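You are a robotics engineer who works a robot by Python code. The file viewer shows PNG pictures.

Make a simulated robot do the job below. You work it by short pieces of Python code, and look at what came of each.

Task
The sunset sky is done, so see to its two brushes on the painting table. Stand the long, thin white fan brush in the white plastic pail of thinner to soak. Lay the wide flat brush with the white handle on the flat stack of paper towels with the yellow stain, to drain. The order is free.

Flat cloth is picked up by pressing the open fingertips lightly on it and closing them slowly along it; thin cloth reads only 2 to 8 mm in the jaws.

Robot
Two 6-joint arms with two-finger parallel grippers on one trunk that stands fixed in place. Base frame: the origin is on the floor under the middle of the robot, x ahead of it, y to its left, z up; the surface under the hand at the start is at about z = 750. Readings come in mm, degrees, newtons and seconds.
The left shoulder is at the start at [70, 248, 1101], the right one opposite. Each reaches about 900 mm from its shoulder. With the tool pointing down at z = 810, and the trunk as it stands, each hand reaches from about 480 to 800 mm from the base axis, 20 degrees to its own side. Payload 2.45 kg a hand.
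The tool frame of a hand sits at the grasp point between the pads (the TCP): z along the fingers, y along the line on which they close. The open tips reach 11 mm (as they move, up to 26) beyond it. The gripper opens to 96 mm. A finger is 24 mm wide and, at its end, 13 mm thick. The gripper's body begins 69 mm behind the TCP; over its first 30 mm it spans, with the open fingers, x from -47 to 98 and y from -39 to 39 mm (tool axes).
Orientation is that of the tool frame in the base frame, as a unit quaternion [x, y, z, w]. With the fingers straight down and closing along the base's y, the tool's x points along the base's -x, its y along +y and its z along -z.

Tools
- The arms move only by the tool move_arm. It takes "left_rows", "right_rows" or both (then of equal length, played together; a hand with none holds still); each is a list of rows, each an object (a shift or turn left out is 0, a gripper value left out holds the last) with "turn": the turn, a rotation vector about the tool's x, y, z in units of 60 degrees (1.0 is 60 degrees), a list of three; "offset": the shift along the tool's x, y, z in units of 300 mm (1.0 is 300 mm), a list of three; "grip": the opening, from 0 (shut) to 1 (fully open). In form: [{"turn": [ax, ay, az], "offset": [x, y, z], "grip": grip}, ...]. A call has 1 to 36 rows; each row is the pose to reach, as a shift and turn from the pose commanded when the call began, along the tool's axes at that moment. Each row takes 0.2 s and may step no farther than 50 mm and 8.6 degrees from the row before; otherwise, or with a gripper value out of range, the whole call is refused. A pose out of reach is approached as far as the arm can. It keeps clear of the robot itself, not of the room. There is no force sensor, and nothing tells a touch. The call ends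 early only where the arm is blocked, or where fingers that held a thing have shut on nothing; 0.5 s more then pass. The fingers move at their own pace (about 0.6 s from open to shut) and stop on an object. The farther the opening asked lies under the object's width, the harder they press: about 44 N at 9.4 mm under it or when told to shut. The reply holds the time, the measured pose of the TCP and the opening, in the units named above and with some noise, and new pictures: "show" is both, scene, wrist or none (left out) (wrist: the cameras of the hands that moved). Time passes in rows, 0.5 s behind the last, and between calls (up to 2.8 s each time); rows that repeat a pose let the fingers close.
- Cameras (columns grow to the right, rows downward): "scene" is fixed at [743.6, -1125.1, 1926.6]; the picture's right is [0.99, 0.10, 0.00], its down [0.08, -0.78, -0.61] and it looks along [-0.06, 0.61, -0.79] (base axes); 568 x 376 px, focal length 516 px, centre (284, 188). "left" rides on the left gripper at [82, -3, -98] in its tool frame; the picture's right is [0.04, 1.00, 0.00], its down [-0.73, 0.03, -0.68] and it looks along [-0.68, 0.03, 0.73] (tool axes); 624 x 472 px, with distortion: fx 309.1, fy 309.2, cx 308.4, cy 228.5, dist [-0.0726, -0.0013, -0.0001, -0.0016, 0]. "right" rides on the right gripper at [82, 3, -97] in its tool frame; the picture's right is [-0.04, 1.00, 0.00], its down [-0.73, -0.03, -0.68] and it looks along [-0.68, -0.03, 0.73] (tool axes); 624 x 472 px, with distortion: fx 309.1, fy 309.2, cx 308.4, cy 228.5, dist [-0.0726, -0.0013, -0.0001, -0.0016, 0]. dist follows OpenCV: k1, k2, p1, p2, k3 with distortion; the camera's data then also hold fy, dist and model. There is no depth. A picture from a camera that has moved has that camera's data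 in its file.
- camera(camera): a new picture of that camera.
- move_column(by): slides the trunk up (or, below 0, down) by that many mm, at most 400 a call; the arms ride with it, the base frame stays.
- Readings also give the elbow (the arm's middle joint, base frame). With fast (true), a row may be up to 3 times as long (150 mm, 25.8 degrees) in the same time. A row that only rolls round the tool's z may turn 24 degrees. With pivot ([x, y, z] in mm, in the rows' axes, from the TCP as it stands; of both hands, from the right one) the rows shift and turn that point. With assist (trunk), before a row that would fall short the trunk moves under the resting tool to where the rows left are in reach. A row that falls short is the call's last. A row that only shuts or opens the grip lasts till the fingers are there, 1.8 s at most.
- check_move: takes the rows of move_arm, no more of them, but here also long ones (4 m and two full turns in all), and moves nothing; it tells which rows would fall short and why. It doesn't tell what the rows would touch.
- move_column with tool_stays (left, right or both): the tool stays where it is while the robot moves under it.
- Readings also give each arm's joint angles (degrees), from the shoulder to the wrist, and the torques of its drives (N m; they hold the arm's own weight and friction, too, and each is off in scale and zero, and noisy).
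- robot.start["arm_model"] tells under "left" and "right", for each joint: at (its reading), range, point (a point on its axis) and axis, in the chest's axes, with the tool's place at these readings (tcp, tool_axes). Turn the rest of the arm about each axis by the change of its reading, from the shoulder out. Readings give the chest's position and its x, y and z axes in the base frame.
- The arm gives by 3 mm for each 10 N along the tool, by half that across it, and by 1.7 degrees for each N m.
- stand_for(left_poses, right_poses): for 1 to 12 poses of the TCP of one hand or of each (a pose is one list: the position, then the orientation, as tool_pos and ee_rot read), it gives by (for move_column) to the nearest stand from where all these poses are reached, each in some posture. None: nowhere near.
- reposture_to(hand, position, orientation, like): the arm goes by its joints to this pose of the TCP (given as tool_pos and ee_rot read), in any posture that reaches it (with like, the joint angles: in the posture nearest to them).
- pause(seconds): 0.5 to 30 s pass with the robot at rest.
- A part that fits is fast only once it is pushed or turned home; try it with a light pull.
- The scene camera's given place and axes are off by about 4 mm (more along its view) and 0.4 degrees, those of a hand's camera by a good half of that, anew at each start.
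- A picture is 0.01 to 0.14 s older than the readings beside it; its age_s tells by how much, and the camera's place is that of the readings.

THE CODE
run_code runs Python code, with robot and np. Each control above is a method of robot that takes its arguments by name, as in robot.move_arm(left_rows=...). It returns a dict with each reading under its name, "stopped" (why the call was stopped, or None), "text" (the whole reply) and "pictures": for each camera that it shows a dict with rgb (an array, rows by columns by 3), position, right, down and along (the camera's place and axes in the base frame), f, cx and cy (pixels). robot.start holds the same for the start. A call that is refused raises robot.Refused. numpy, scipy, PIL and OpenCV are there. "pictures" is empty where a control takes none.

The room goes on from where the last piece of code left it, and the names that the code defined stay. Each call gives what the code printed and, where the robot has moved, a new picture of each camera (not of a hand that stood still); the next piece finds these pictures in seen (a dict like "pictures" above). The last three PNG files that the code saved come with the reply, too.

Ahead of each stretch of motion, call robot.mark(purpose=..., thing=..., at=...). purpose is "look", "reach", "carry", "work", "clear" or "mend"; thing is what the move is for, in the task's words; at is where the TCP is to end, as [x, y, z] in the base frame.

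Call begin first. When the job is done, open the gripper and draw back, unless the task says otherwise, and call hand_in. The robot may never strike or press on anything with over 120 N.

Request:
begin()

```text
The code runs in /workdir/runs/start0.
t: 0.0
left_tool_pos: [643.0, 68.7, 1242.7]
left_ee_rot: [-0.001, 1.0, 0.001, 0.0]
left_grip_width: 96.1
left_joint angles: [125.9, -15.0, 0.0, 8.8, 9.6, -115.4, 16.5]
left_joint torques: [21.81, 7.71, -0.05, -6.78, -0.18, -0.19, -0.18]
left_elbow: [383.6, 151.0, 1289.1]
right_tool_pos: [509.3, -396.3, 1185.6]
right_ee_rot: [0.0, 1.0, 0.001, 0.0]
right_grip_width: 95.9
right_joint angles: [164.4, 20.1, 0.0, 86.5, -19.8, -77.5, -1.3]
right_joint torques: [13.91, -6.79, -0.03, -6.8, 0.02, -0.07, 0.12]
right_elbow: [196.6, -379.0, 1434.9]
trunk travel left (down, up): [-585.0, 255.0]
chest position: [4.1, -2.1, 1100.9]
chest axes: [[1.0, 0.0002, -0.0039], [-0.0002, 1.0, 0.0013], [0.0039, -0.0013, 1.0]]
at 0 s; pictures: scene, right, left
```

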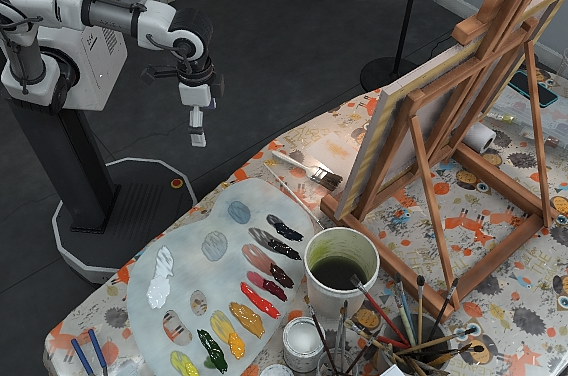

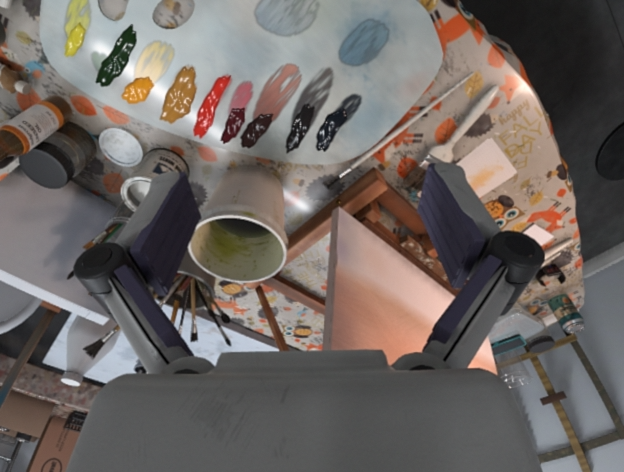

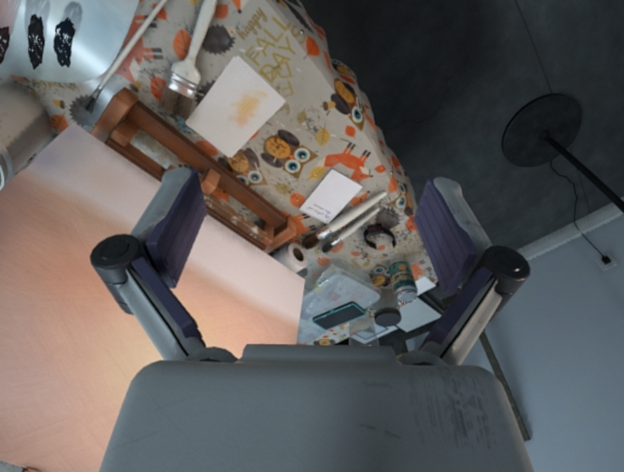

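```python
from PIL import Image
import cv2, json
S=robot.start
print(S.keys())
for k,v in S['pictures'].items():
    print(k,{a:(b if a!='rgb' else b.shape) for a,b in v.items()})
print(S['arm_model'])
def up(rgb,box,s,name):
    x0,y0,x1,y1=box
    im=Image.fromarray(rgb[y0:y1,x0:x1]).resize(((x1-x0)*s,(y1-y0)*s),Image.LANCZOS); im.save(name)
P0=S['pictures']
up(P0['scene']['rgb'],(220,100,420,330),5,'a.png')
up(P0['right']['rgb'],(290,40,560,260),4,'b.png')
up(P0['left']['rgb'],(50,0,320,200),4,'c.png')
```

```text
dict_keys(['stopped', 'text', 't', 'left_tool_pos', 'left_ee_rot', 'left_grip_width', 'left_joint angles', 'left_joint torques', 'left_elbow', 'right_tool_pos', 'right_ee_rot', 'right_grip_width', 'right_joint angles', 'right_joint torques', 'right_elbow', 'trunk travel left (down, up)', 'chest position', 'chest axes', 'pictures', 'arm_model'])
scene {'position': array([  743.6, -1125.1,  1926.6]), 'right': array([0.9945, 0.1044, 0.    ]), 'down': array([ 0.0824, -0.7846, -0.6145]), 'along': array([-0.0642,  0.6111, -0.7889]), 'f': 516.5, 'cx': 284.0, 'cy': 188.0, 'age_s': 0.056, 'rgb': (376, 568, 3)}
right {'position': array([ 427.1, -392.7, 1282.5]), 'right': array([3.980e-02, 9.992e-01, 9.000e-04]), 'down': array([ 0.7346, -0.0299,  0.6778]), 'along': array([ 0.6773, -0.0263, -0.7352]), 'f': 309.1, 'cx': 308.4, 'cy': 228.5, 'fy': 309.2, 'dist': array([-0.0726, -0.0013, -0.0001, -0.0016,  0.    ]), 'model': 'radial', 'age_s': 0.037, 'rgb': (472, 624, 3)}
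left {'position': array([ 559.3,   64.3, 1340.3]), 'right': array([-4.150e-02,  9.991e-01,  4.000e-04]), 'down': array([0.7313, 0.0301, 0.6815]), 'along': array([ 0.6808,  0.0286, -0.7319]), 'f': 309.1, 'cx': 308.4, 'cy': 228.5, 'fy': 309.2, 'dist': array([-0.0726, -0.0013, -0.0001, -0.0016,  0.    ]), 'model': 'radial', 'age_s': 0.046, 'rgb': (472, 624, 3)}
{'left': {'at': [125.85, -15.0, 0.0, 8.81, 9.61, -115.44, 16.53], 'range': [[-66.0, 170.0], [-23.0, 147.0], [0.0, 0.0], [2.0, 144.0], [-164.0, 164.0], [-115.0, 115.0], [-172.0, 172.0]], 'point': [[65.7, 177.4, 0.3], [65.7, 249.7, 0.2], [153.7, 220.6, 64.3], [377.3, 152.7, 189.0], [448.8, 126.1, 260.2], [631.1, 72.1, 353.0], [631.7, 72.0, 298.0]], 'axis': [[0.0, -1.0, 0.0013], [-0.5889, 0.0011, 0.8082], [0.0, 0.0, 0.0], [0.2092, 0.9661, 0.1511], [-0.8616, 0.2552, -0.4387], [-0.2834, -0.959, -0.0011], [-0.0101, 0.0018, 0.9999]], 'slides': [False, False, False, False, False, False, False], 'tcp': [633.2, 71.7, 146.4], 'tool_axes': [[-0.9999, -0.0012, -0.0101], [-0.0012, 1.0, -0.0018], [0.0101, -0.0018, -0.9999]]}, 'right': {'at': [164.41, 20.13, 0.0, 86.51, -19.81, -77.51, -1.27], 'range': [[-66.0, 170.0], [-23.0, 147.0], [0.0, 0.0], [2.0, 144.0], [-164.0, 164.0], [-115.0, 115.0], [-172.0, 172.0]], 'point': [[65.7, -174.4, 0.7], [65.7, -246.7, 0.8], [93.7, -285.4, 103.0], [189.0, -375.6, 333.0], [292.3, -388.3, 340.7], [499.2, -392.8, 296.4], [499.5, -392.9, 241.4]], 'axis': [[0.0, -1.0, 0.0013], [0.9643, -0.0004, -0.2649], [0.0, 0.0, 0.0], [0.0912, 0.9394, 0.3305], [0.9776, -0.0212, -0.2093], [-0.0215, -0.9998, 0.0009], [0.007, -0.001, -1.0]], 'slides': [False, False, False, False, False, False, False], 'tcp': [500.6, -393.0, 89.8], 'tool_axes': [[-1.0, -0.0006, -0.007], [-0.0006, 1.0, -0.0011], [0.007, -0.001, -1.0]]}}
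at 0 s; pictures: a.png, b.png, c.png
```

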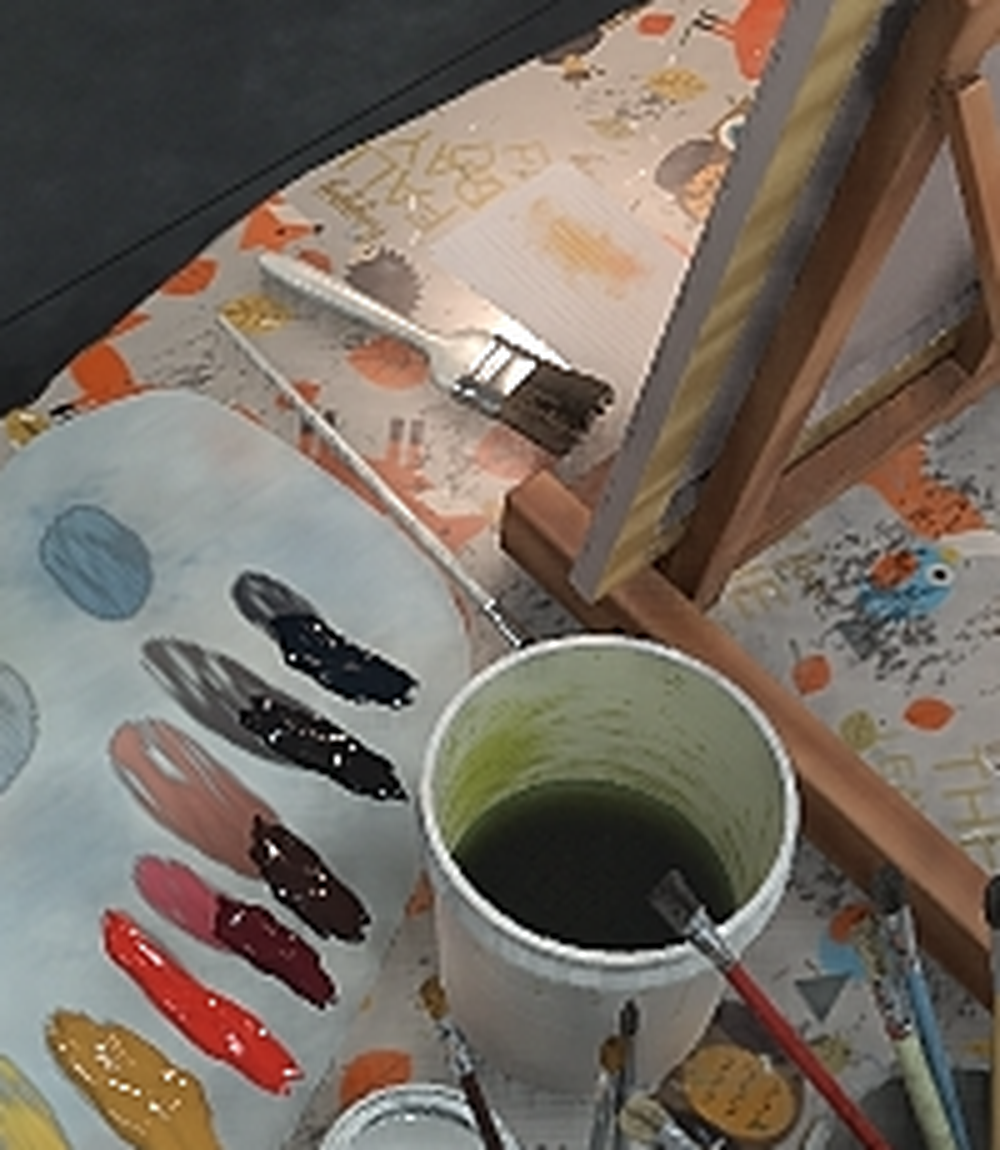

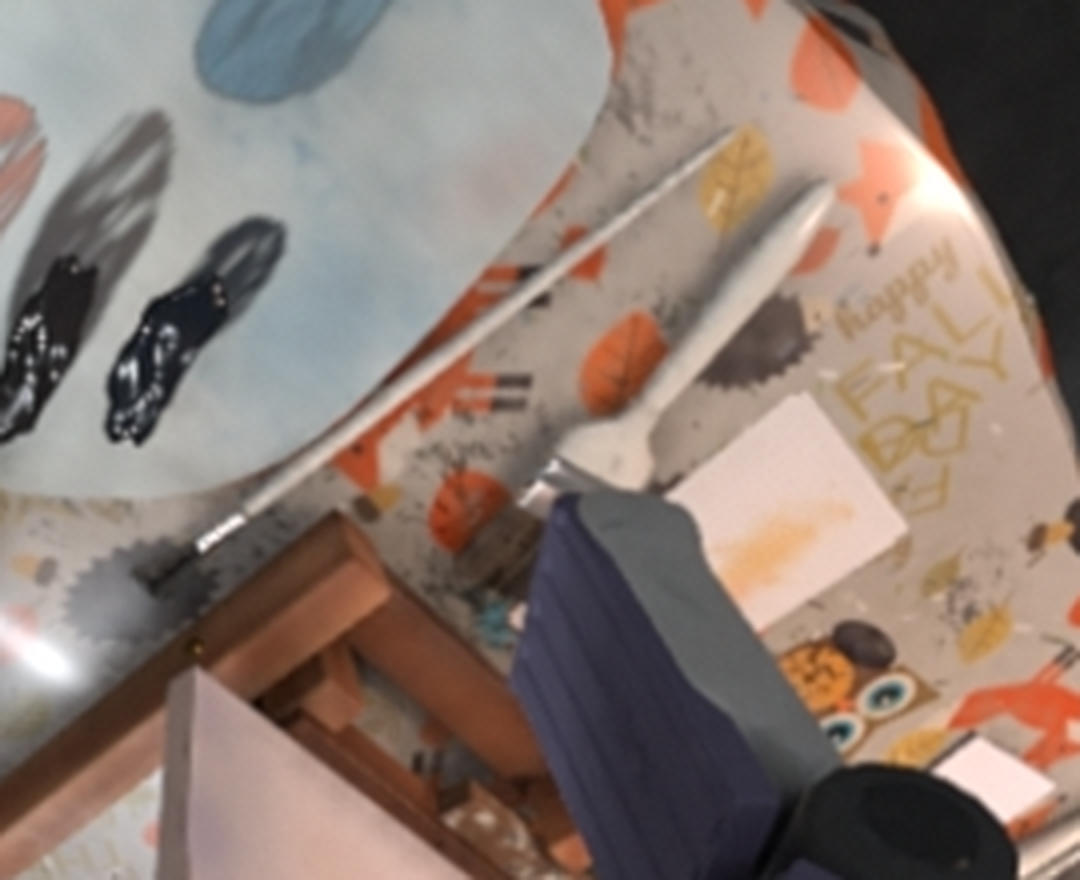

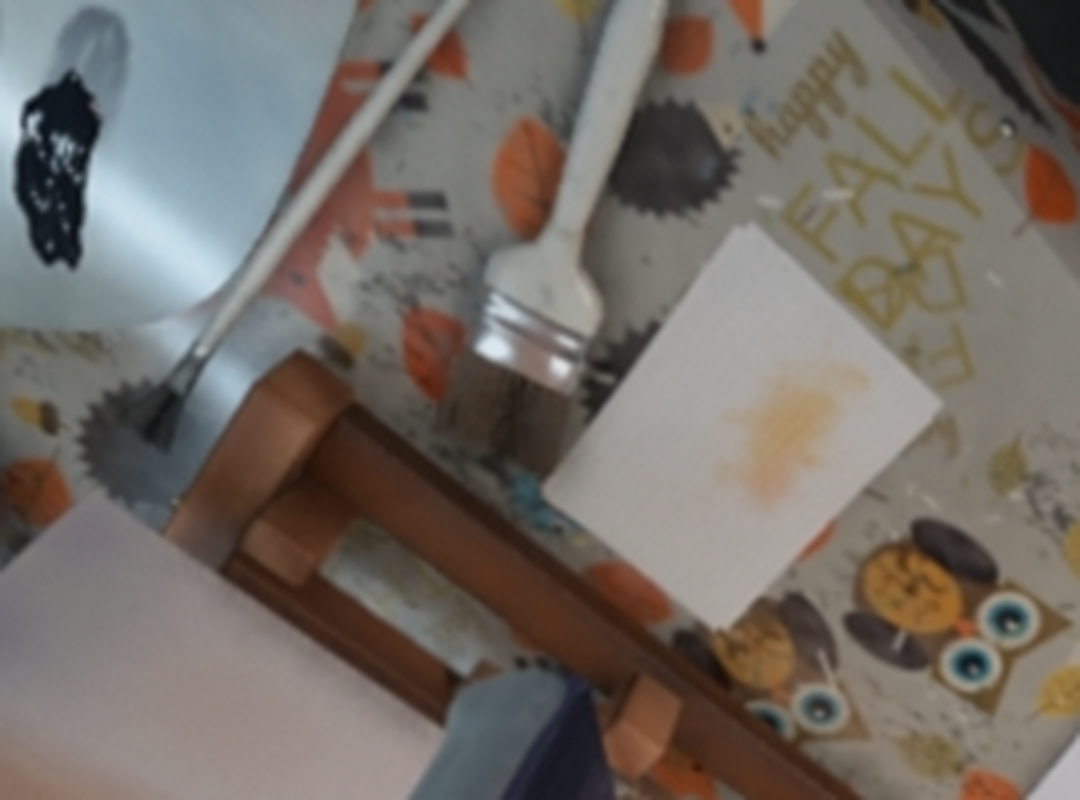

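```python
from scipy.spatial.transform import Rotation as Rot
np.set_printoptions(precision=1,suppress=True)
def ray(c,u,v):
    if 'dist' in c:
        K=np.array([[c['f'],0,c['cx']],[0,c['fy'],c['cy']],[0,0,1]])
        x,y=cv2.undistortPointsIter(np.array([[[u,v]]],float),K,np.array(c['dist']),None,None,(3,100,1e-9))[0,0]
    else:
        x=(u-c['cx'])/c['f']; y=(v-c['cy'])/c['f']
    d=np.array(c['along'])+x*np.array(c['right'])+y*np.array(c['down'])
    return np.array(c['position'],float),d/np.linalg.norm(d)
def onz(c,u,v,z):
    o,d=ray(c,u,v); return o+d*(z-o[2])/d[2]
def tri(*obs):
    A=np.zeros((3,3));b=np.zeros(3);rs=[ray(*o) for o in obs]
    for o,d in rs:
        M=np.eye(3)-np.outer(d,d);A+=M;b+=M@o
    p=np.linalg.solve(A,b)
    return p,np.array([np.linalg.norm(np.cross(p-o,d)) for o,d in rs])
def proj(c,P):
    P=np.atleast_2d(np.array(P,float))-c['position']
    z=P@c['along'];x=P@c['right']/z;y=P@c['down']/z
    if 'dist' in c:
        k1,k2,p1,p2,k3=c['dist'];r2=x*x+y*y;k=1+k1*r2+k2*r2*r2+k3*r2**3
        x,y=x*k+2*p1*x*y+p2*(r2+2*x*x),y*k+p1*(r2+2*y*y)+2*p2*x*y
        bad=(r2>3.5)|(z<=0); x=np.where(bad,-99,x)
    return np.stack([c['cx']+c['f']*x,c['cy']+c.get('fy',c['f'])*y],1)
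sc,rc,lc=P0['scene'],P0['right'],P0['left']
def A(u,v): return (sc,220+u/5-.5,100+v/5-.5)
def B(u,v): return (rc,290+u/4-.5,40+v/4-.5)
def C(u,v): return (lc,50+u/4-.5,0+v/4-.5)
pts={'fan end':[A(222,315),B(733,130)],
'fan ferrule start':[A(487,603),B(243,518),C(203,350)],
'fan bristle tip':[B(145,588),C(148,440)],
'wide end':[A(260,260),B(832,186)],
'wide ferrule L':[A(452,392),B(556,460),C(488,290)],
'wide ferrule R':[A(497,337),C(590,340)],
'towel c1':[A(430,250),B(805,393),C(750,224)],
'towel c2':[A(553,163),B(908,527),C(943,403)],
'easel foot top':[A(545,472),B(388,590),C(353,398)],
'fox nose':[A(318,229),B(873,250),C(758,45)],
'canvas corner':[A(572,580),B(196,668),C(105,495)],
'fox leg':[A(416,422),B(532,380),C(446,200)],
'owl eye':[B(885,697),C(1010,622)],
}
for k,o in pts.items(): print(k,*tri(*o))
for n,o in [('towel c3',C(722,632)),('towel c4',C(543,492)),('c1',C(750,224)),('c2',C(943,403)),('wide br L',C(436,425)),('wide br R',C(550,478)),('wide br L',A(563,455)),('wide br R',A(613,390))]: print(n,onz(*o,755))
```

```text
fan end [ 577.7 -127.4  753.5] [0.9 0.9]
fan ferrule start [ 753.6 -320.3  756.6] [4.  2.8 3.4]
fan bristle tip [ 803.7 -370.8  745.7] [0.5 0.5]
wide end [596.8 -82.8 758.7] [1.7 1.7]
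wide ferrule L [ 724.4 -174.1  759.6] [5.1 1.3 4. ]
wide ferrule R [ 746.1 -130.8  760.3] [3.3 3.3]
towel c1 [699.4 -54.7 747.5] [1.9 0.6 2.3]
towel c2 [773.7  28.  748.7] [5.1 0.8 4.5]
easel foot top [ 777.4 -246.   778.3] [2.6 9.2 7.8]
fox nose [629.8 -45.2 747.4] [2.5 0.4 2.8]
canvas corner [ 795.2 -347.6  823.5] [3.  2.2 3.2]
fox leg [ 696.  -188.   742.2] [4.2 3.  2.3]
owl eye [895.4  65.1 745.5] [1. 1.]
towel c3 [902.8 -89.4 755. ]
towel c4 [ 825.9 -169.4  755. ]
c1 [699.9 -53.1 755. ]
c2 [775.8  30.1 755. ]
wide br L [ 792.5 -214.8  755. ]
wide br R [ 818.5 -164.3  755. ]
wide br L [ 786.2 -212.2  755. ]
wide br R [ 813.  -161.2  755. ]
at 0 s; pictures: none, as the robot has not moved
```

```python
def ortho(c,z,xr=(450,1050),yr=(-650,150),s=1.5,name=None,grid=50):
    xs=np.arange(xr[0],xr[1],1/s); ys=np.arange(yr[1],yr[0],-1/s)
    X,Y=np.meshgrid(xs,ys); uv=proj(c,np.stack([X.ravel(),Y.ravel(),np.full(X.size,z)],1)).astype(np.float32)
    im=cv2.remap(c['rgb'],uv[:,0].reshape(X.shape),uv[:,1].reshape(X.shape),cv2.INTER_CUBIC)
    im=np.ascontiguousarray(im); ov=im.copy()
    for x in range(int(np.ceil(xr[0]/grid))*grid,xr[1],grid):
        u=int((x-xr[0])*s); cv2.line(ov,(u,0),(u,im.shape[0]),(0,255,255),1); cv2.putText(im,str(x),(u+2,12),0,.4,(0,255,0),1); cv2.putText(ov,str(x),(u+2,12),0,.4,(0,255,0),1)
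    for y in range(int(np.ceil(yr[0]/grid))*grid,yr[1],grid):
        v=int((yr[1]-y)*s); cv2.line(ov,(0,v),(im.shape[1],v),(0,255,255),1); cv2.putText(im,str(y),(2,v-2),0,.4,(0,255,0),1); cv2.putText(ov,str(y),(2,v-2),0,.4,(0,255,0),1)
    im=cv2.addWeighted(im,.7,ov,.3,0)
    if name: Image.fromarray(im).save(name)
    return im
ortho(sc,750,name='a.png');ortho(rc,750,name='b.png');ortho(lc,750,name='c.png');
```

```text
at 0 s; pictures: a.png, b.png, c.png
```

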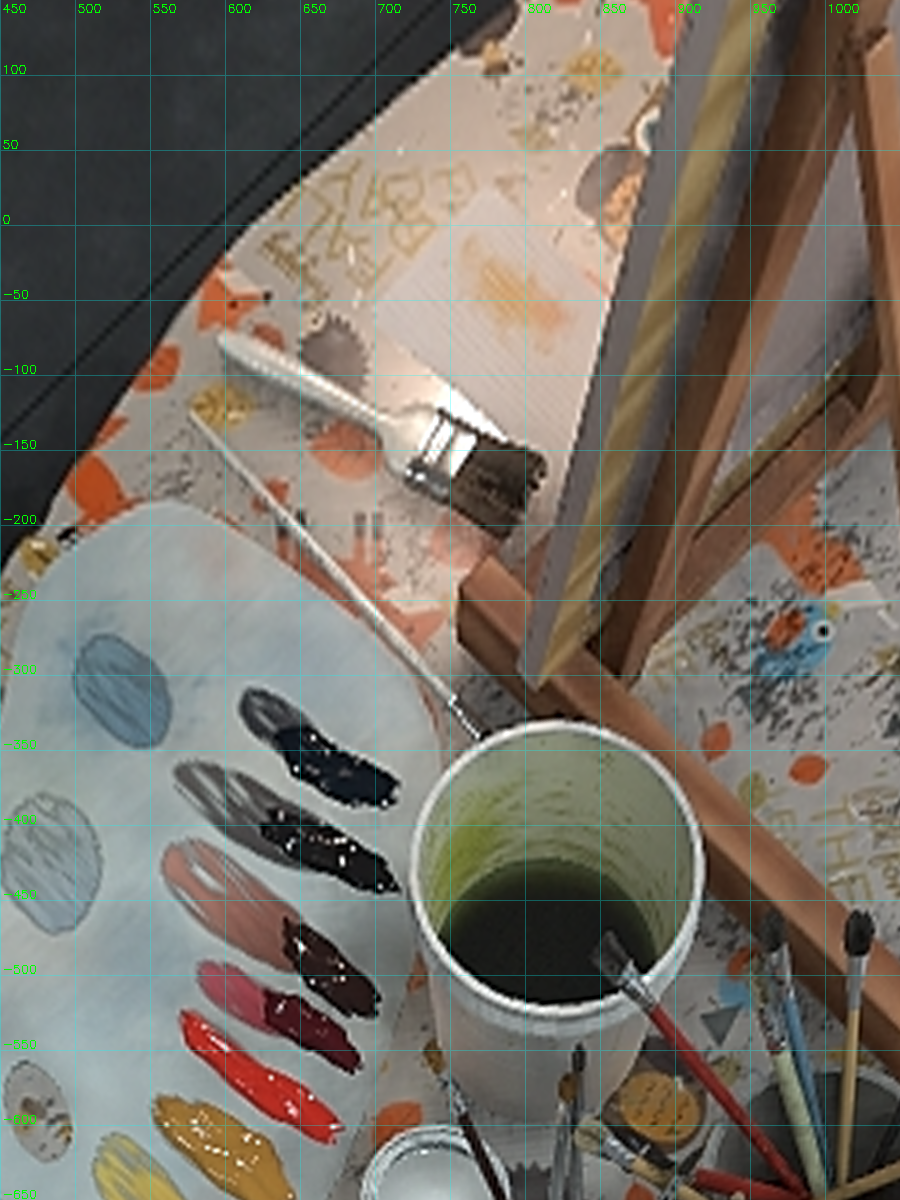

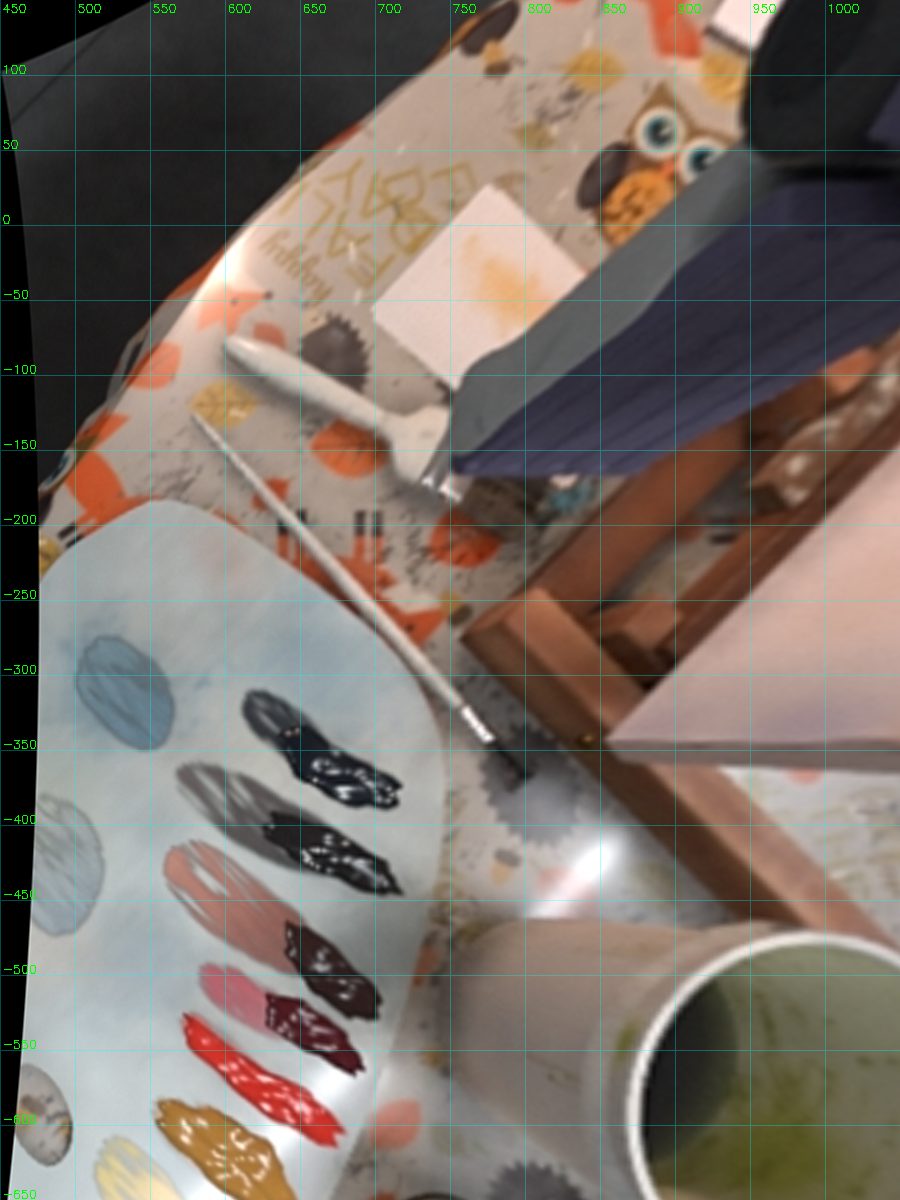

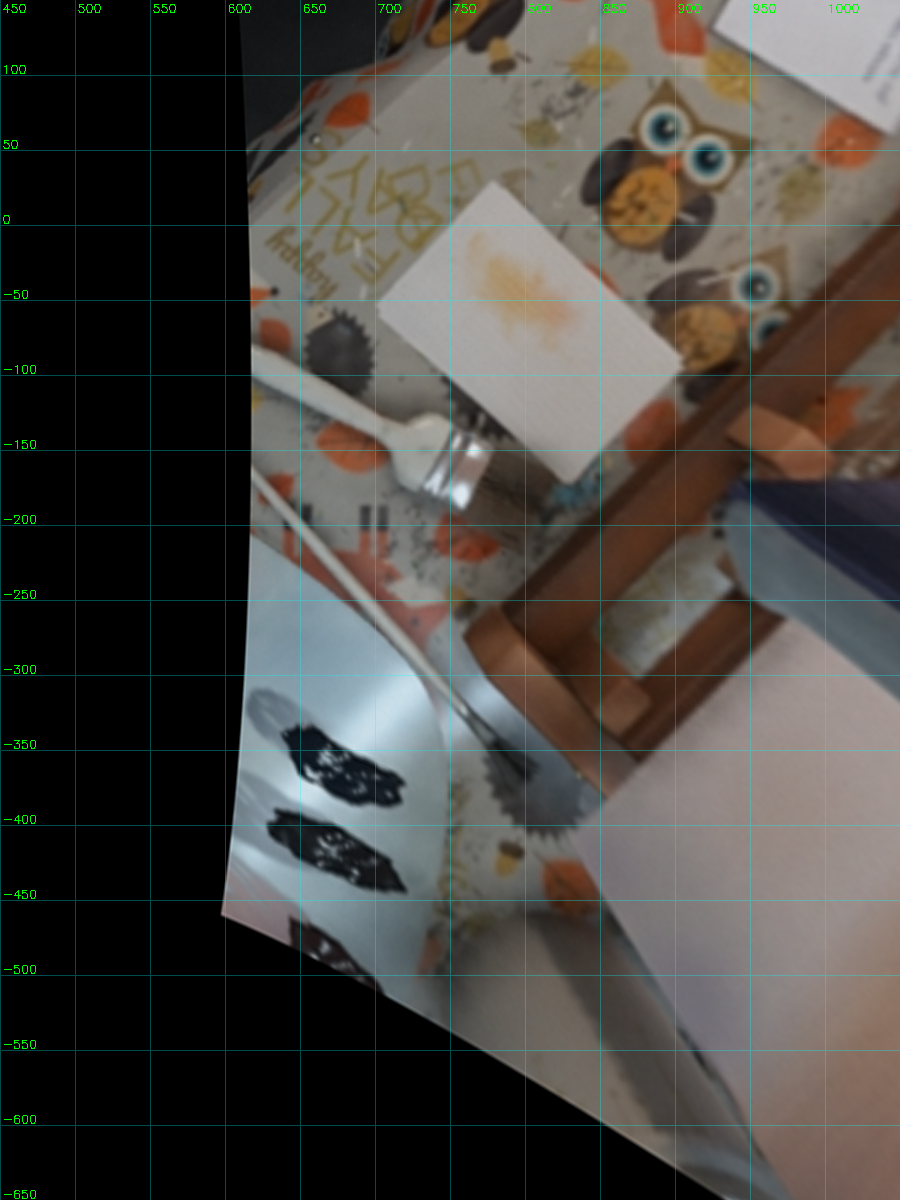

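```python
up(sc['rgb'],(250,200,510,376),5,'a.png')
up(rc['rgb'],(60,140,360,400),4,'b.png')
up(sc['rgb'],(300,0,568,240),4,'c.png')
```

```text
at 0 s; pictures: a.png, b.png, c.png
```

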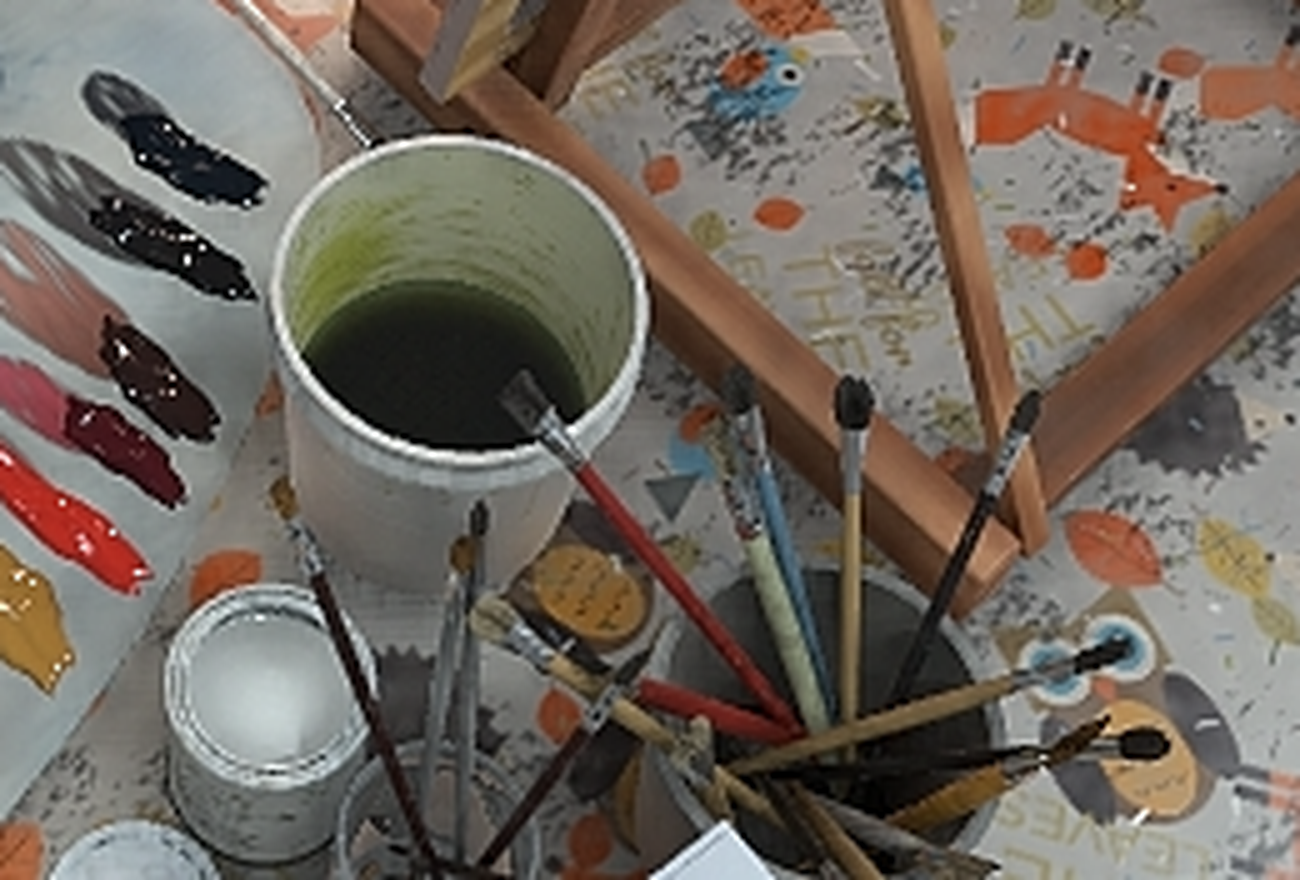

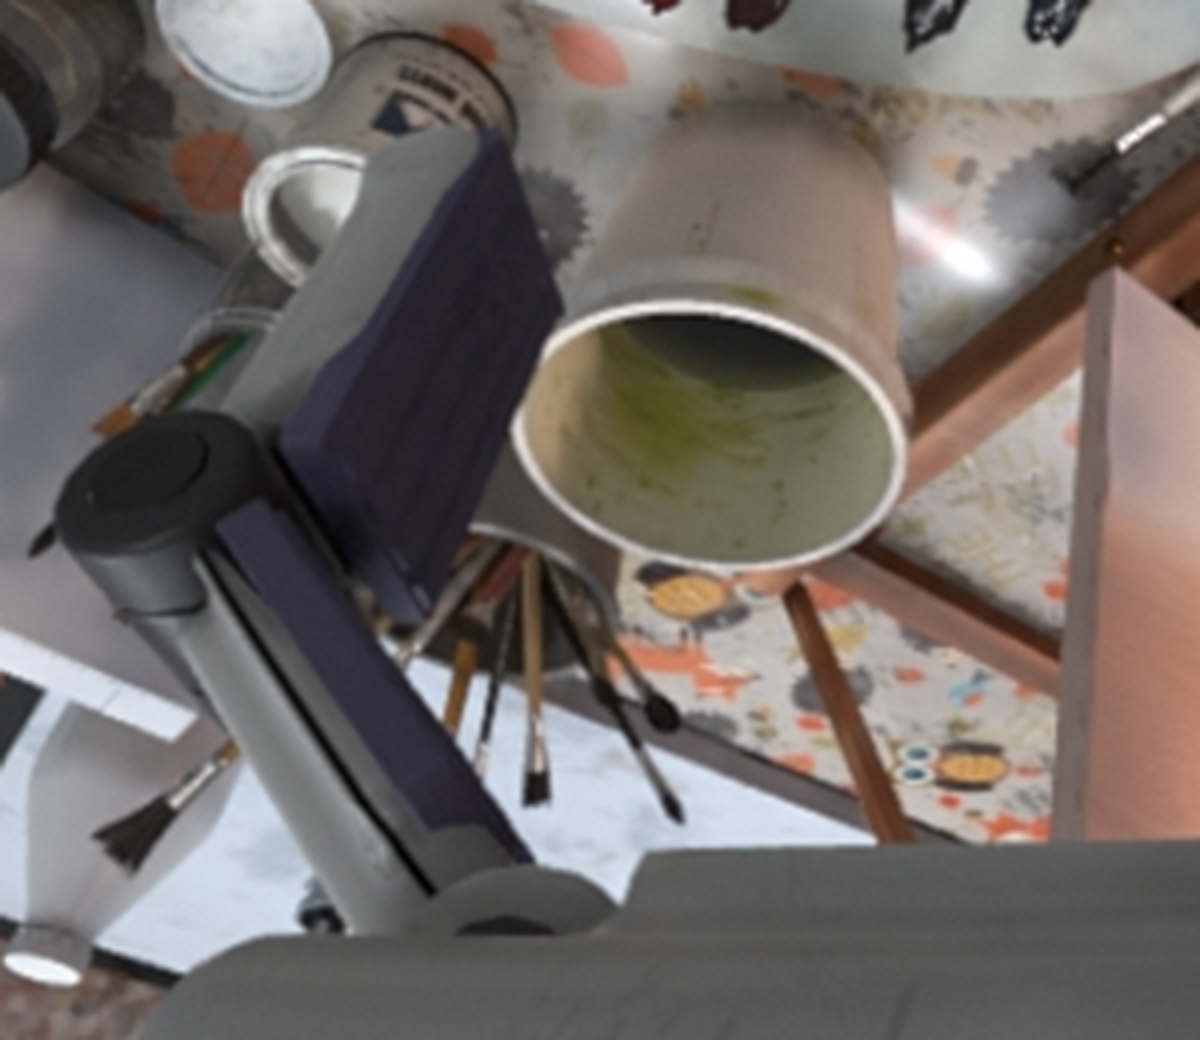

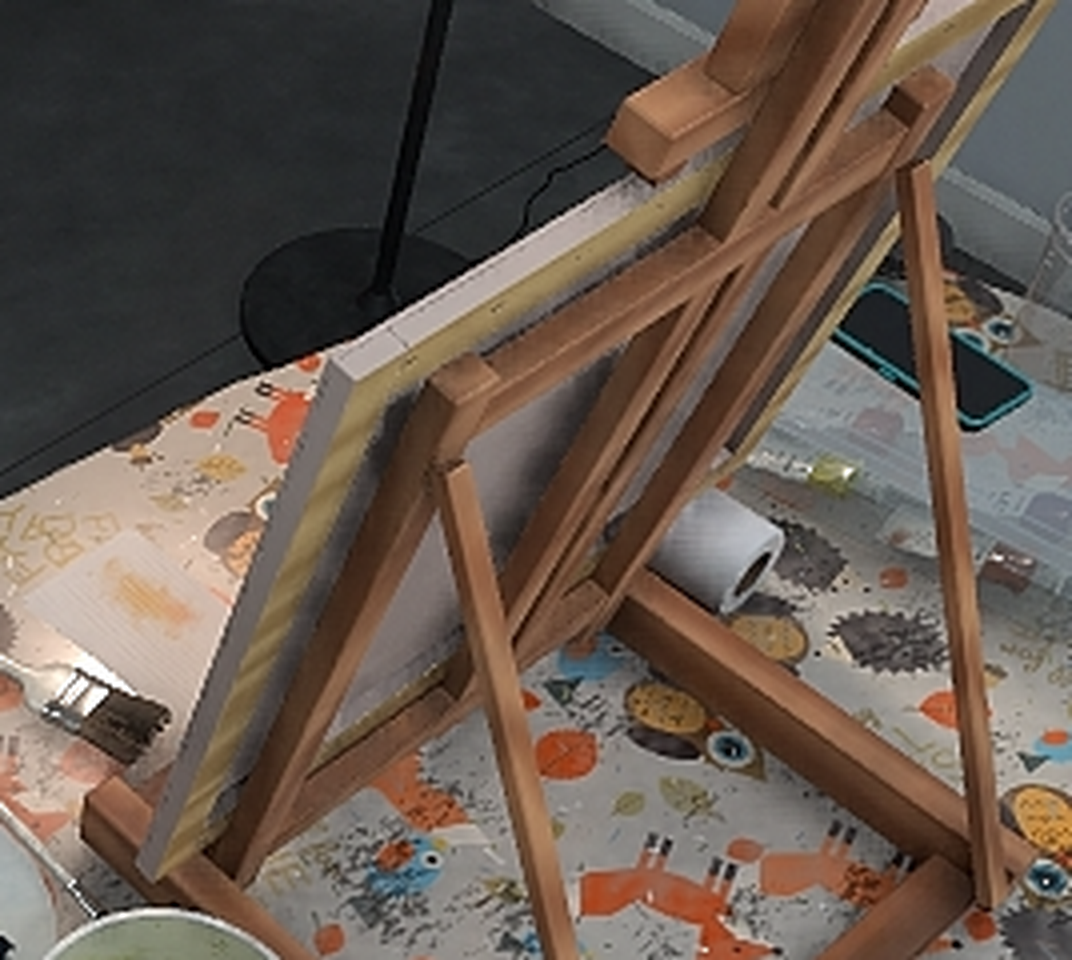

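```python
from scipy.optimize import least_squares
def A(u,v): return (sc,250+u/5-.5,200+v/5-.5)
def B(u,v): return (rc,60+u/4-.5,140+v/4-.5)
def C(u,v): return (sc,300+u/4-.5,0+v/4-.5)
rim=[A(450,141),A(273,295),A(645,295),A(460,460),A(330,177),A(580,182),A(330,402),A(612,397),B(680,304),B(517,425),B(740,568),B(901,460),B(600,528),B(820,345),B(570,331),B(850,540)]
def res(p,obs): return [np.linalg.norm(onz(*o,p[2])[:2]-p[:2])-p[3] for o in obs]
r=least_squares(res,[810,-520,900,80],args=(rim,));print(r.x,np.round(r.fun,1)); pail=r.x
liq=[A(440,280),A(305,355),A(580,390),A(360,296),A(530,310),B(625,325),B(690,372),B(770,390),B(840,375)]
r=least_squares(res,[810,-520,800,70],args=(liq,));print(r.x,np.round(r.fun,1))
r=least_squares(lambda p:res([pail[0],pail[1],*p],liq),[800,70]);print(r.x,np.round(r.fun,1))
for o in [A(440,597),A(330,560),A(540,555),B(770,100),B(680,120),B(870,150)]: p=onz(*o,748);print(p,np.linalg.norm(p[:2]-pail[:2]))
# canvas top near corner: intersect with plane of edge seen in the right camera
o1,d1=ray(*B(1115,268));_,d2=ray(*B(1087,835));n=np.cross(d1,d2)
o,d=ray(*C(329,353));top=o+d*((o1-o)@n)/(d@n);print('canvas top corner',top)
print('canvas far low corner',onz(lc,305,278,823))
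```

```text
[ 809.9 -529.6  921.    81.8] [-1.   1.6  0.9  0.5  0.6  1.4 -0.8 -0.3  0.2  0.3  0.3 -0.5 -1.8 -1.5
  0.1  0. ]
[ 809.7 -528.7  813.5   69.4] [-0.6 -0.3 -0.9 -0.   1.   1.2 -1.2 -0.3  1. ]
[812.4  70.2] [ 0.2 -0.5 -1.4  0.5  1.4  0.3 -1.6 -0.2  1.3]
[ 818.1 -597.2  748. ] 68.15902686371665
[ 763.9 -583.7  748. ] 71.01785226625496
[ 865.7 -570.4  748. ] 69.18219628186553
[ 742.5 -516.6  748. ] 68.58765944414836
[ 751.9 -563.8  748. ] 67.37453700350784
[ 774.  -470.2  748. ] 69.42546236338082
canvas top corner [ 843.7 -399.6 1306.3]
canvas far low corner [1222.8   83.   823. ]
at 0 s; pictures: none, as the robot has not moved
```

```python
AM=S['arm_model']
def fk(hand,q,rd=None,allp=False):
    rd=rd or last
    m=AM[hand];T=np.eye(4);pts=[]
    for i in range(7):
        a=np.array(m['axis'][i]);p=np.array(m['point'][i])
        pts.append(T[:3,:3]@p+T[:3,3])
        if np.linalg.norm(a)<.5: continue
        R=Rot.from_rotvec(a/np.linalg.norm(a)*np.radians(q[i]-m['at'][i])).as_matrix()
        M=np.eye(4);M[:3,:3]=R;M[:3,3]=p-R@p;T=T@M
    Cm=np.array(rd['chest axes']).T;c=np.array(rd['chest position'])
    p=c+Cm@(T[:3,:3]@np.array(m['tcp'])+T[:3,3]);R=Cm@T[:3,:3]@np.array(m['tool_axes']).T
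    if allp: return p,R,[c+Cm@x for x in pts]
    return p,R
idx=[0,1,3,4,5,6]
def ik(hand,p,R,q0):
    rg=np.array(AM[hand]['range'])[idx]
    def f(x):
        q=np.zeros(7);q[idx]=x;pp,RR=fk(hand,q)
        return np.r_[pp-p,200*Rot.from_matrix(RR@R.T).as_rotvec()]
    r=least_squares(f,np.clip(np.array(q0)[idx],rg[:,0]+.1,rg[:,1]-.1),bounds=(rg[:,0],rg[:,1]))
    q=np.zeros(7);q[idx]=r.x;return q,np.linalg.norm(r.fun)
last=S
def hv(a): return np.array([np.cos(np.radians(a)),np.sin(np.radians(a)),0])
Z=np.array([0,0,1.])
def Rdown(head,tilt=0):
    d=hv(head);t=np.radians(tilt);z=-Z*np.cos(t)+d*np.sin(t);x=-d*np.cos(t)-Z*np.sin(t)
    return np.stack([x,np.cross(z,x),z],1)
def Rstand(head,leandir,lean):
    x=Z*np.cos(np.radians(lean))+hv(leandir)*np.sin(np.radians(lean));z=hv(head);z=z-x*(z@x);z/=np.linalg.norm(z)
    return np.stack([x,np.cross(z,x),z],1)
q,e=ik('right',np.array([625,-179,774]),Rdown(-47.5),S['right_joint angles']);print('fan grasp',q,e)
for head,ld in [(45,135),(45,160),(30,150),(60,160),(60,180),(40,180)]:
    R=Rstand(head,ld,20);tip=np.r_[pail[:2],753]+hv(ld)*14;p=tip+R[:,0]*255-R[:,2]*21
    for dz in (0,200):
        q2,e=ik('right',p+Z*dz,R,[120,30,0,50,-80,-80,-90]);q3,e3=ik('right',p+Z*dz,R,[120,30,0,50,80,-80,90]);print(head,ld,p+Z*dz,q2,round(e,1),q3,round(e3,1))
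for t in (15,20,25):
    q,e=ik('left',np.array([675,-123,755])-Rdown(-27,t)[:,2]*20,Rdown(-27,t),[80,-15,0,40,0,-70,0]);print('wide grasp L',t,q,e)
    q,e=ik('left',np.array([749,-22,760])-Rdown(-43,t)[:,2]*20,Rdown(-43,t),q);print('wide place L',t,q,e)
for t in (0,10,15,20,25):
    q,e=ik('right',np.array([675,-123,755])-Rdown(-27,t)[:,2]*20,Rdown(-27,t),[80,-15,0,40,0,-70,0]);print('wide grasp R',t,q,e)
    q,e=ik('right',np.array([749,-22,760])-Rdown(-43,t)[:,2]*20,Rdown(-43,t),q);print('wide place R',t,q,e)
```

```text
fan grasp [113.3  -8.6   0.   78.6   6.  -34.6  50.5] 2.5953229170562334e-13
45 135 [ 723.5 -472.9  992.6] [ 109.3   39.9    0.    55.6  -94.9   76.9 -150.7] 0.0 [109.3  39.9   0.   55.5  85.1 -76.9  29.3] 0.0
45 135 [ 723.5 -472.9 1192.6] [ 132.4   40.3    0.    56.8 -109.5   68.5 -131.2] 0.0 [132.3  40.3   0.   56.7  70.5 -68.5  48.8] 0.0
45 160 [ 700.8 -510.3  989.7] [ 101.1   42.1    0.    45.7  -89.1   89.6 -145.9] 0.0 [101.   42.1   0.   45.6  90.9 -89.7  34.1] 0.0
45 160 [ 700.8 -510.3 1189.7] [ 128.1   44.2    0.    51.9 -104.4   78.8 -131. ] 0.0 [128.   44.2   0.   51.8  75.6 -78.8  49.1] 0.0
30 150 [ 704.9 -490.3  989.2] [ 112.5   43.4    0.    69.7  -80.5   76.3 -165.2] 0.0 [112.5  43.4   0.   69.6  99.5 -76.3  14.8] 0.0
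30 150 [ 704.9 -490.3 1189.2] [ 140.4   46.3    0.    74.7  -95.4   57.9 -149.9] 0.0 [140.4  46.2   0.   74.6  84.6 -57.9  30.2] 0.0
60 160 [ 704.7 -513.3  991.4] [  83.3   39.3    0.    10.4  -85.3   99.5 -124.9] 11.7 [ 83.3  39.4   0.   10.4  94.7 -99.5  55.1] 11.8
60 160 [ 704.7 -513.3 1191.4] [ 104.5   39.7    0.    10.4  -95.6   98.5 -108.3] 7.5 [104.5  39.7   0.   10.4  84.4 -98.4  71.7] 7.6
60 180 [ 699.3 -548.   989.2] [  80.9   41.4    0.    10.4  -78.5  101.4 -122.7] 31.9 [  80.9   41.4    0.    10.4  101.5 -101.3   57.3] 32.0
60 180 [ 699.3 -548.  1189.2] [ 102.1   42.2    0.    10.4  -88.2   99.7 -106.7] 23.0 [102.1  42.2   0.   10.4  91.8 -99.6  73.4] 23.1
40 180 [ 694.  -543.6  987.3] [  95.2   43.1    0.    40.5  -78.9   94.  -140.5] 0.0 [ 95.1  43.1   0.   40.3 101.1 -94.   39.6] 0.0
40 180 [ 694.  -543.6 1187.3] [ 126.1   46.8    0.    51.6  -97.2   80.4 -130. ] 0.0 [126.1  46.7   0.   51.5  82.8 -80.5  50. ] 0.0
wide grasp L 15 [ 78.4 -23.    0.    2.   11.4 -67.  -10.2] 69.8184016951514
wide place L 15 [ 80.1 -19.5   0.    2.    3.1 -65.  -25.1] 0.3312881128620373
wide grasp L 20 [ 78.  -23.    0.    2.   11.9 -64.2 -11.5] 73.65678295856847
wide place L 20 [ 79.7 -18.8   0.    2.    5.8 -62.5 -27.1] 12.073330454739073
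wide grasp L 25 [ 96.7 -23.    0.   43.3  34.4 -37.2 -32.2] 79.44890384937514
wide place L 25 [ 99.5 -19.5   0.   46.2  24.7 -31.8 -41.8] 1.975851482998434e-13
wide grasp R 0 [106.  -12.9   0.   58.9   4.8 -46.8  36.1] 4.828118186630865e-13
wide place R 0 [ 85.1 -18.3   0.   10.4  -1.6 -69.9  61.6] 24.772512142930385
wide grasp R 10 [110.2 -16.2   0.   69.6  -2.3 -32.4  44.5] 4.74014656630053e-13
wide place R 10 [ 84.6 -21.    0.   10.4 -11.7 -67.8  67.4] 12.806805842477255
wide grasp R 15 [111.6 -18.    0.   73.9  -8.9 -26.1  52.1] 1.7873895369514184e-13
wide place R 15 [ 84.1 -22.4   0.   10.4 -17.1 -67.   70.7] 7.665230279538386
wide grasp R 20 [112.5 -19.9   0.   77.7 -19.7 -20.7  64.1] 5.625676320416096e-13
wide place R 20 [ 81.4 -23.    0.    5.9 -21.8 -68.3  72.1] 7.367393264559443
wide grasp R 25 [113.1 -21.8   0.   80.9 -36.8 -17.   82.6] 2.922534380478475e-13
wide place R 25 [ 78.9 -23.    0.    2.  -25.1 -68.7  72.3] 18.277711662883572
at 0 s; pictures: none, as the robot has not moved
```

```python
from scipy.spatial.transform import Slerp
from scipy.interpolate import CubicSpline, PchipInterpolator
cmd={'p':np.array(S['right_tool_pos'],float),'R':Rot.from_quat(S['right_ee_rot']).as_matrix(),'g':1.0}
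def dense(wps,N=600):
    P=[cmd['p']]+[np.array(w[0],float) for w in wps];Rs=[cmd['R']]+[w[1] for w in wps];G=[cmd['g']]+[w[2] for w in wps]
    s=[0]
    for i in range(1,len(P)): s.append(s[-1]+max(np.linalg.norm(P[i]-P[i-1]),np.degrees(Rot.from_matrix(Rs[i]@Rs[i-1].T).magnitude())*5,1e-2))
    s=np.array(s);t=np.linspace(0,s[-1],N)
    return PchipInterpolator(s,np.array(P))(t),Slerp(s,Rot.from_matrix(Rs))(t),np.interp(t,s,G)
def timed(P,R,G,v=40,w=7,ramp=2.5):
    c=np.maximum(np.linalg.norm(np.diff(P,axis=0),axis=1)/v,np.degrees((R[1:]*R[:-1].inv()).magnitude())/w)+1e-9
    c=np.r_[0,np.cumsum(c)]
    for n in range(1,200):
        k=np.arange(n)+.5;vel=np.minimum(1,np.minimum(k+.3,n-k+.1)/ramp)
        if vel.sum()>=c[-1]: break
    u=np.cumsum(vel)/vel.sum()*c[-1];ii=np.clip(np.searchsorted(c,u-1e-9),0,len(c)-1);ii[-1]=len(c)-1
    return [(P[i],R[i].as_matrix(),G[i]) for i in ii]
def torows(poses):
    R0,p0=cmd['R'],cmd['p']
    return [{'offset':(R0.T@(p-p0)/300).tolist(),'turn':(np.degrees(Rot.from_matrix(R0.T@R).as_rotvec())/60).tolist(),'grip':float(np.clip(g,0,1))} for p,R,g in poses]
def play(poses,show='both'):
    global last
    r=robot.move_arm(right_rows=torows(poses),show=show);last=r
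    cmd.update(p=poses[-1][0],R=poses[-1][1],g=poses[-1][2])
    Rm=Rot.from_quat(r['right_ee_rot']).as_matrix()
    print(len(poses),'rows; stopped:',r['stopped'],'| pos',r['right_tool_pos'],'cmd',cmd['p'],'| rot err',np.round(np.degrees(Rot.from_matrix(Rm@cmd['R'].T).as_rotvec()),2).tolist(),'| grip',r['right_grip_width'])
    print(' q',r['right_joint angles'],'tq',r['right_joint torques'],'chest',r['chest position'])
    return r
def plan(wps,**k): return timed(*dense(wps),**k)
Rw=Rdown(-27,10)
gw=np.array([664,-117,756.])
hover=gw-Rw[:,2]*100
ps=plan([(hover-Rw[:,2]*70+np.array([-8,-25,0]),Rdown(-25,9),.56),(hover,Rw,.52)])
print(robot.check_move(right_rows=torows(ps))['text'])
robot.mark(purpose='reach',thing='wide flat brush with the white handle',at=(gw-Rw[:,2]*20).tolist())
r=play(ps);H1=r['pictures']
print(r['text'])
```

```text
right hand would fall short: row 11, 12, 13, 14 (row 11: the arm would meet the robot's body; short by 39.0 mm and 3.0 degrees; another posture of the arm reaches the last pose; with assist the robot looks for a place from which the rows are in reach)
14 rows; stopped: None | pos [619.1, -142.5, 956.4] cmd [ 648.5 -109.1  854.5] | rot err [0.52, 1.71, 4.67] | grip 53.9
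 q [138.1, -16.7, 0.0, 89.6, 11.6, -40.8, 26.1] tq [20.23, 5.19, 0.12, -5.95, -0.08, 0.07, 0.06] chest [4.9, -0.1, 1101.1]
t: 3.5
left_tool_pos: [643.6, 68.2, 1243.3]
left_ee_rot: [-0.001, 1.0, 0.001, 0.0]
left_grip_width: 96.1
left_joint angles: [126.6, -15.1, 0.0, 10.1, 9.7, -114.8, 16.4]
left_joint torques: [22.38, 7.43, -0.64, -6.86, -0.15, -0.18, -0.11]
left_elbow: [376.1, 152.4, 1294.7]
right_tool_pos: [619.1, -142.5, 956.4]
right_ee_rot: [0.193, 0.979, -0.016, 0.07]
right_grip_width: 53.9
right_joint angles: [138.1, -16.7, 0.0, 89.6, 11.6, -40.8, 26.1]
right_joint torques: [20.23, 5.19, 0.12, -5.95, -0.08, 0.07, 0.06]
right_elbow: [331.4, -139.6, 1347.0]
right hand out of reach, approached as far as the arm can: row 11 (row 11: the arm would meet the robot's body; short by 36.0 mm and 3.0 degrees)
right joints allow a turn about the tool's z of: [140.0, -200.0]
trunk travel left (down, up): [-585.0, 255.0]
chest position: [4.9, -0.1, 1101.1]
chest axes: [[1.0, 0.0, -0.0045], [0.0, 1.0, 0.0], [0.0045, 0.0, 1.0]]
at 4 s; pictures: scene, right
```

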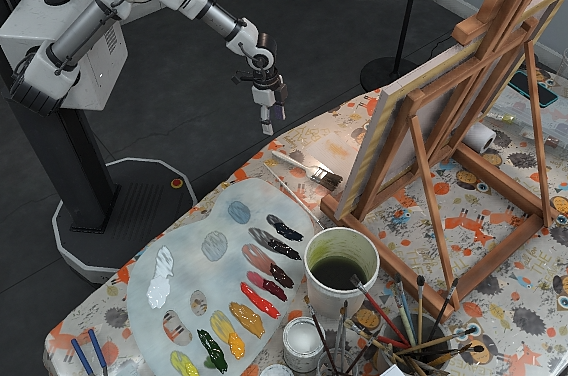

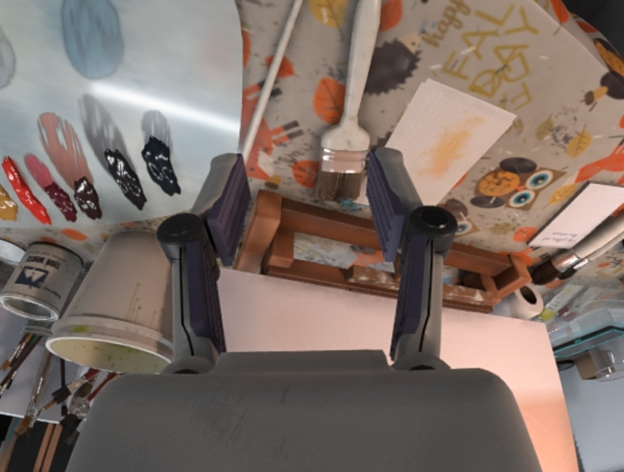

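```python
cmd.update(p=np.array(last['right_tool_pos'],float),R=Rot.from_quat(last['right_ee_rot']).as_matrix(),g=ps[10][2])
def chk(poses): return robot.check_move(right_rows=torows(poses))['text']
print(chk([(cmd['p'],cmd['R'],.55)]))
def pose(p,R): return list(map(float,p))+Rot.from_matrix(R).as_quat().tolist()
for t in (0,5,10):
    R=Rdown(-27,t)
    for nm,p in [('hover',gw-R[:,2]*100),('grasp',gw-R[:,2]*20),('place',np.array([713,-38,760])-R[:,2]*20),('place2',np.array([716,-55,760])-R[:,2]*20)]:
        print(t,nm,ik('right',p,R,last['right_joint angles'])[0],chk([(p,R,.55)]),'|',robot.stand_for(right_poses=[pose(p,R)])['text'])
```

```text
every row is in reach
0 hover [117.1 -14.3   0.   66.8   8.5 -49.8  34.2] every row is in reach | by: 0.0
0 grasp [107.8 -13.8   0.   63.1   6.1 -44.4  35.8] every row is in reach | by: -100.0
0 place [ 91.2 -18.1   0.   23.8   0.5 -67.3  44.9] every row is in reach | by: None
0 place2 [ 92.5 -16.7   0.   26.6   0.9 -65.7  43.3] every row is in reach | by: None
5 hover [120.2 -16.7   0.   73.6   7.6 -41.9  36.4] every row is in reach | by: 0.0
5 grasp [110.  -15.5   0.   68.4   3.3 -37.2  39.3] every row is in reach | by: -100.0
5 place [ 97.2 -19.8   0.   36.9  -1.4 -56.5  47.5] every row is in reach | by: None
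5 place2 [ 98.  -18.3   0.   38.6  -1.2 -55.3  45.9] every row is in reach | by: None
10 hover [122.7 -19.5   0.   79.6   6.2 -34.4  39.3] every row is in reach | by: 0.0
10 grasp [111.7 -17.3   0.   73.   -1.  -30.4  44.4] every row is in reach | by: -100.0
10 place [100.7 -21.5   0.   45.   -4.7 -48.4  51.3] right hand would fall short: row 1 (row 1: the arm would meet the robot's body; short by 196.0 mm and 4.0 degrees; another posture of the arm reaches the last pose; with assist the robot looks for a place from which the rows are in reach) | by: -100.0
10 place2 [101.3 -20.    0.   46.6  -4.6 -47.3  49.8] every row is in reach | by: -100.0
at 4 s; pictures: scene
```

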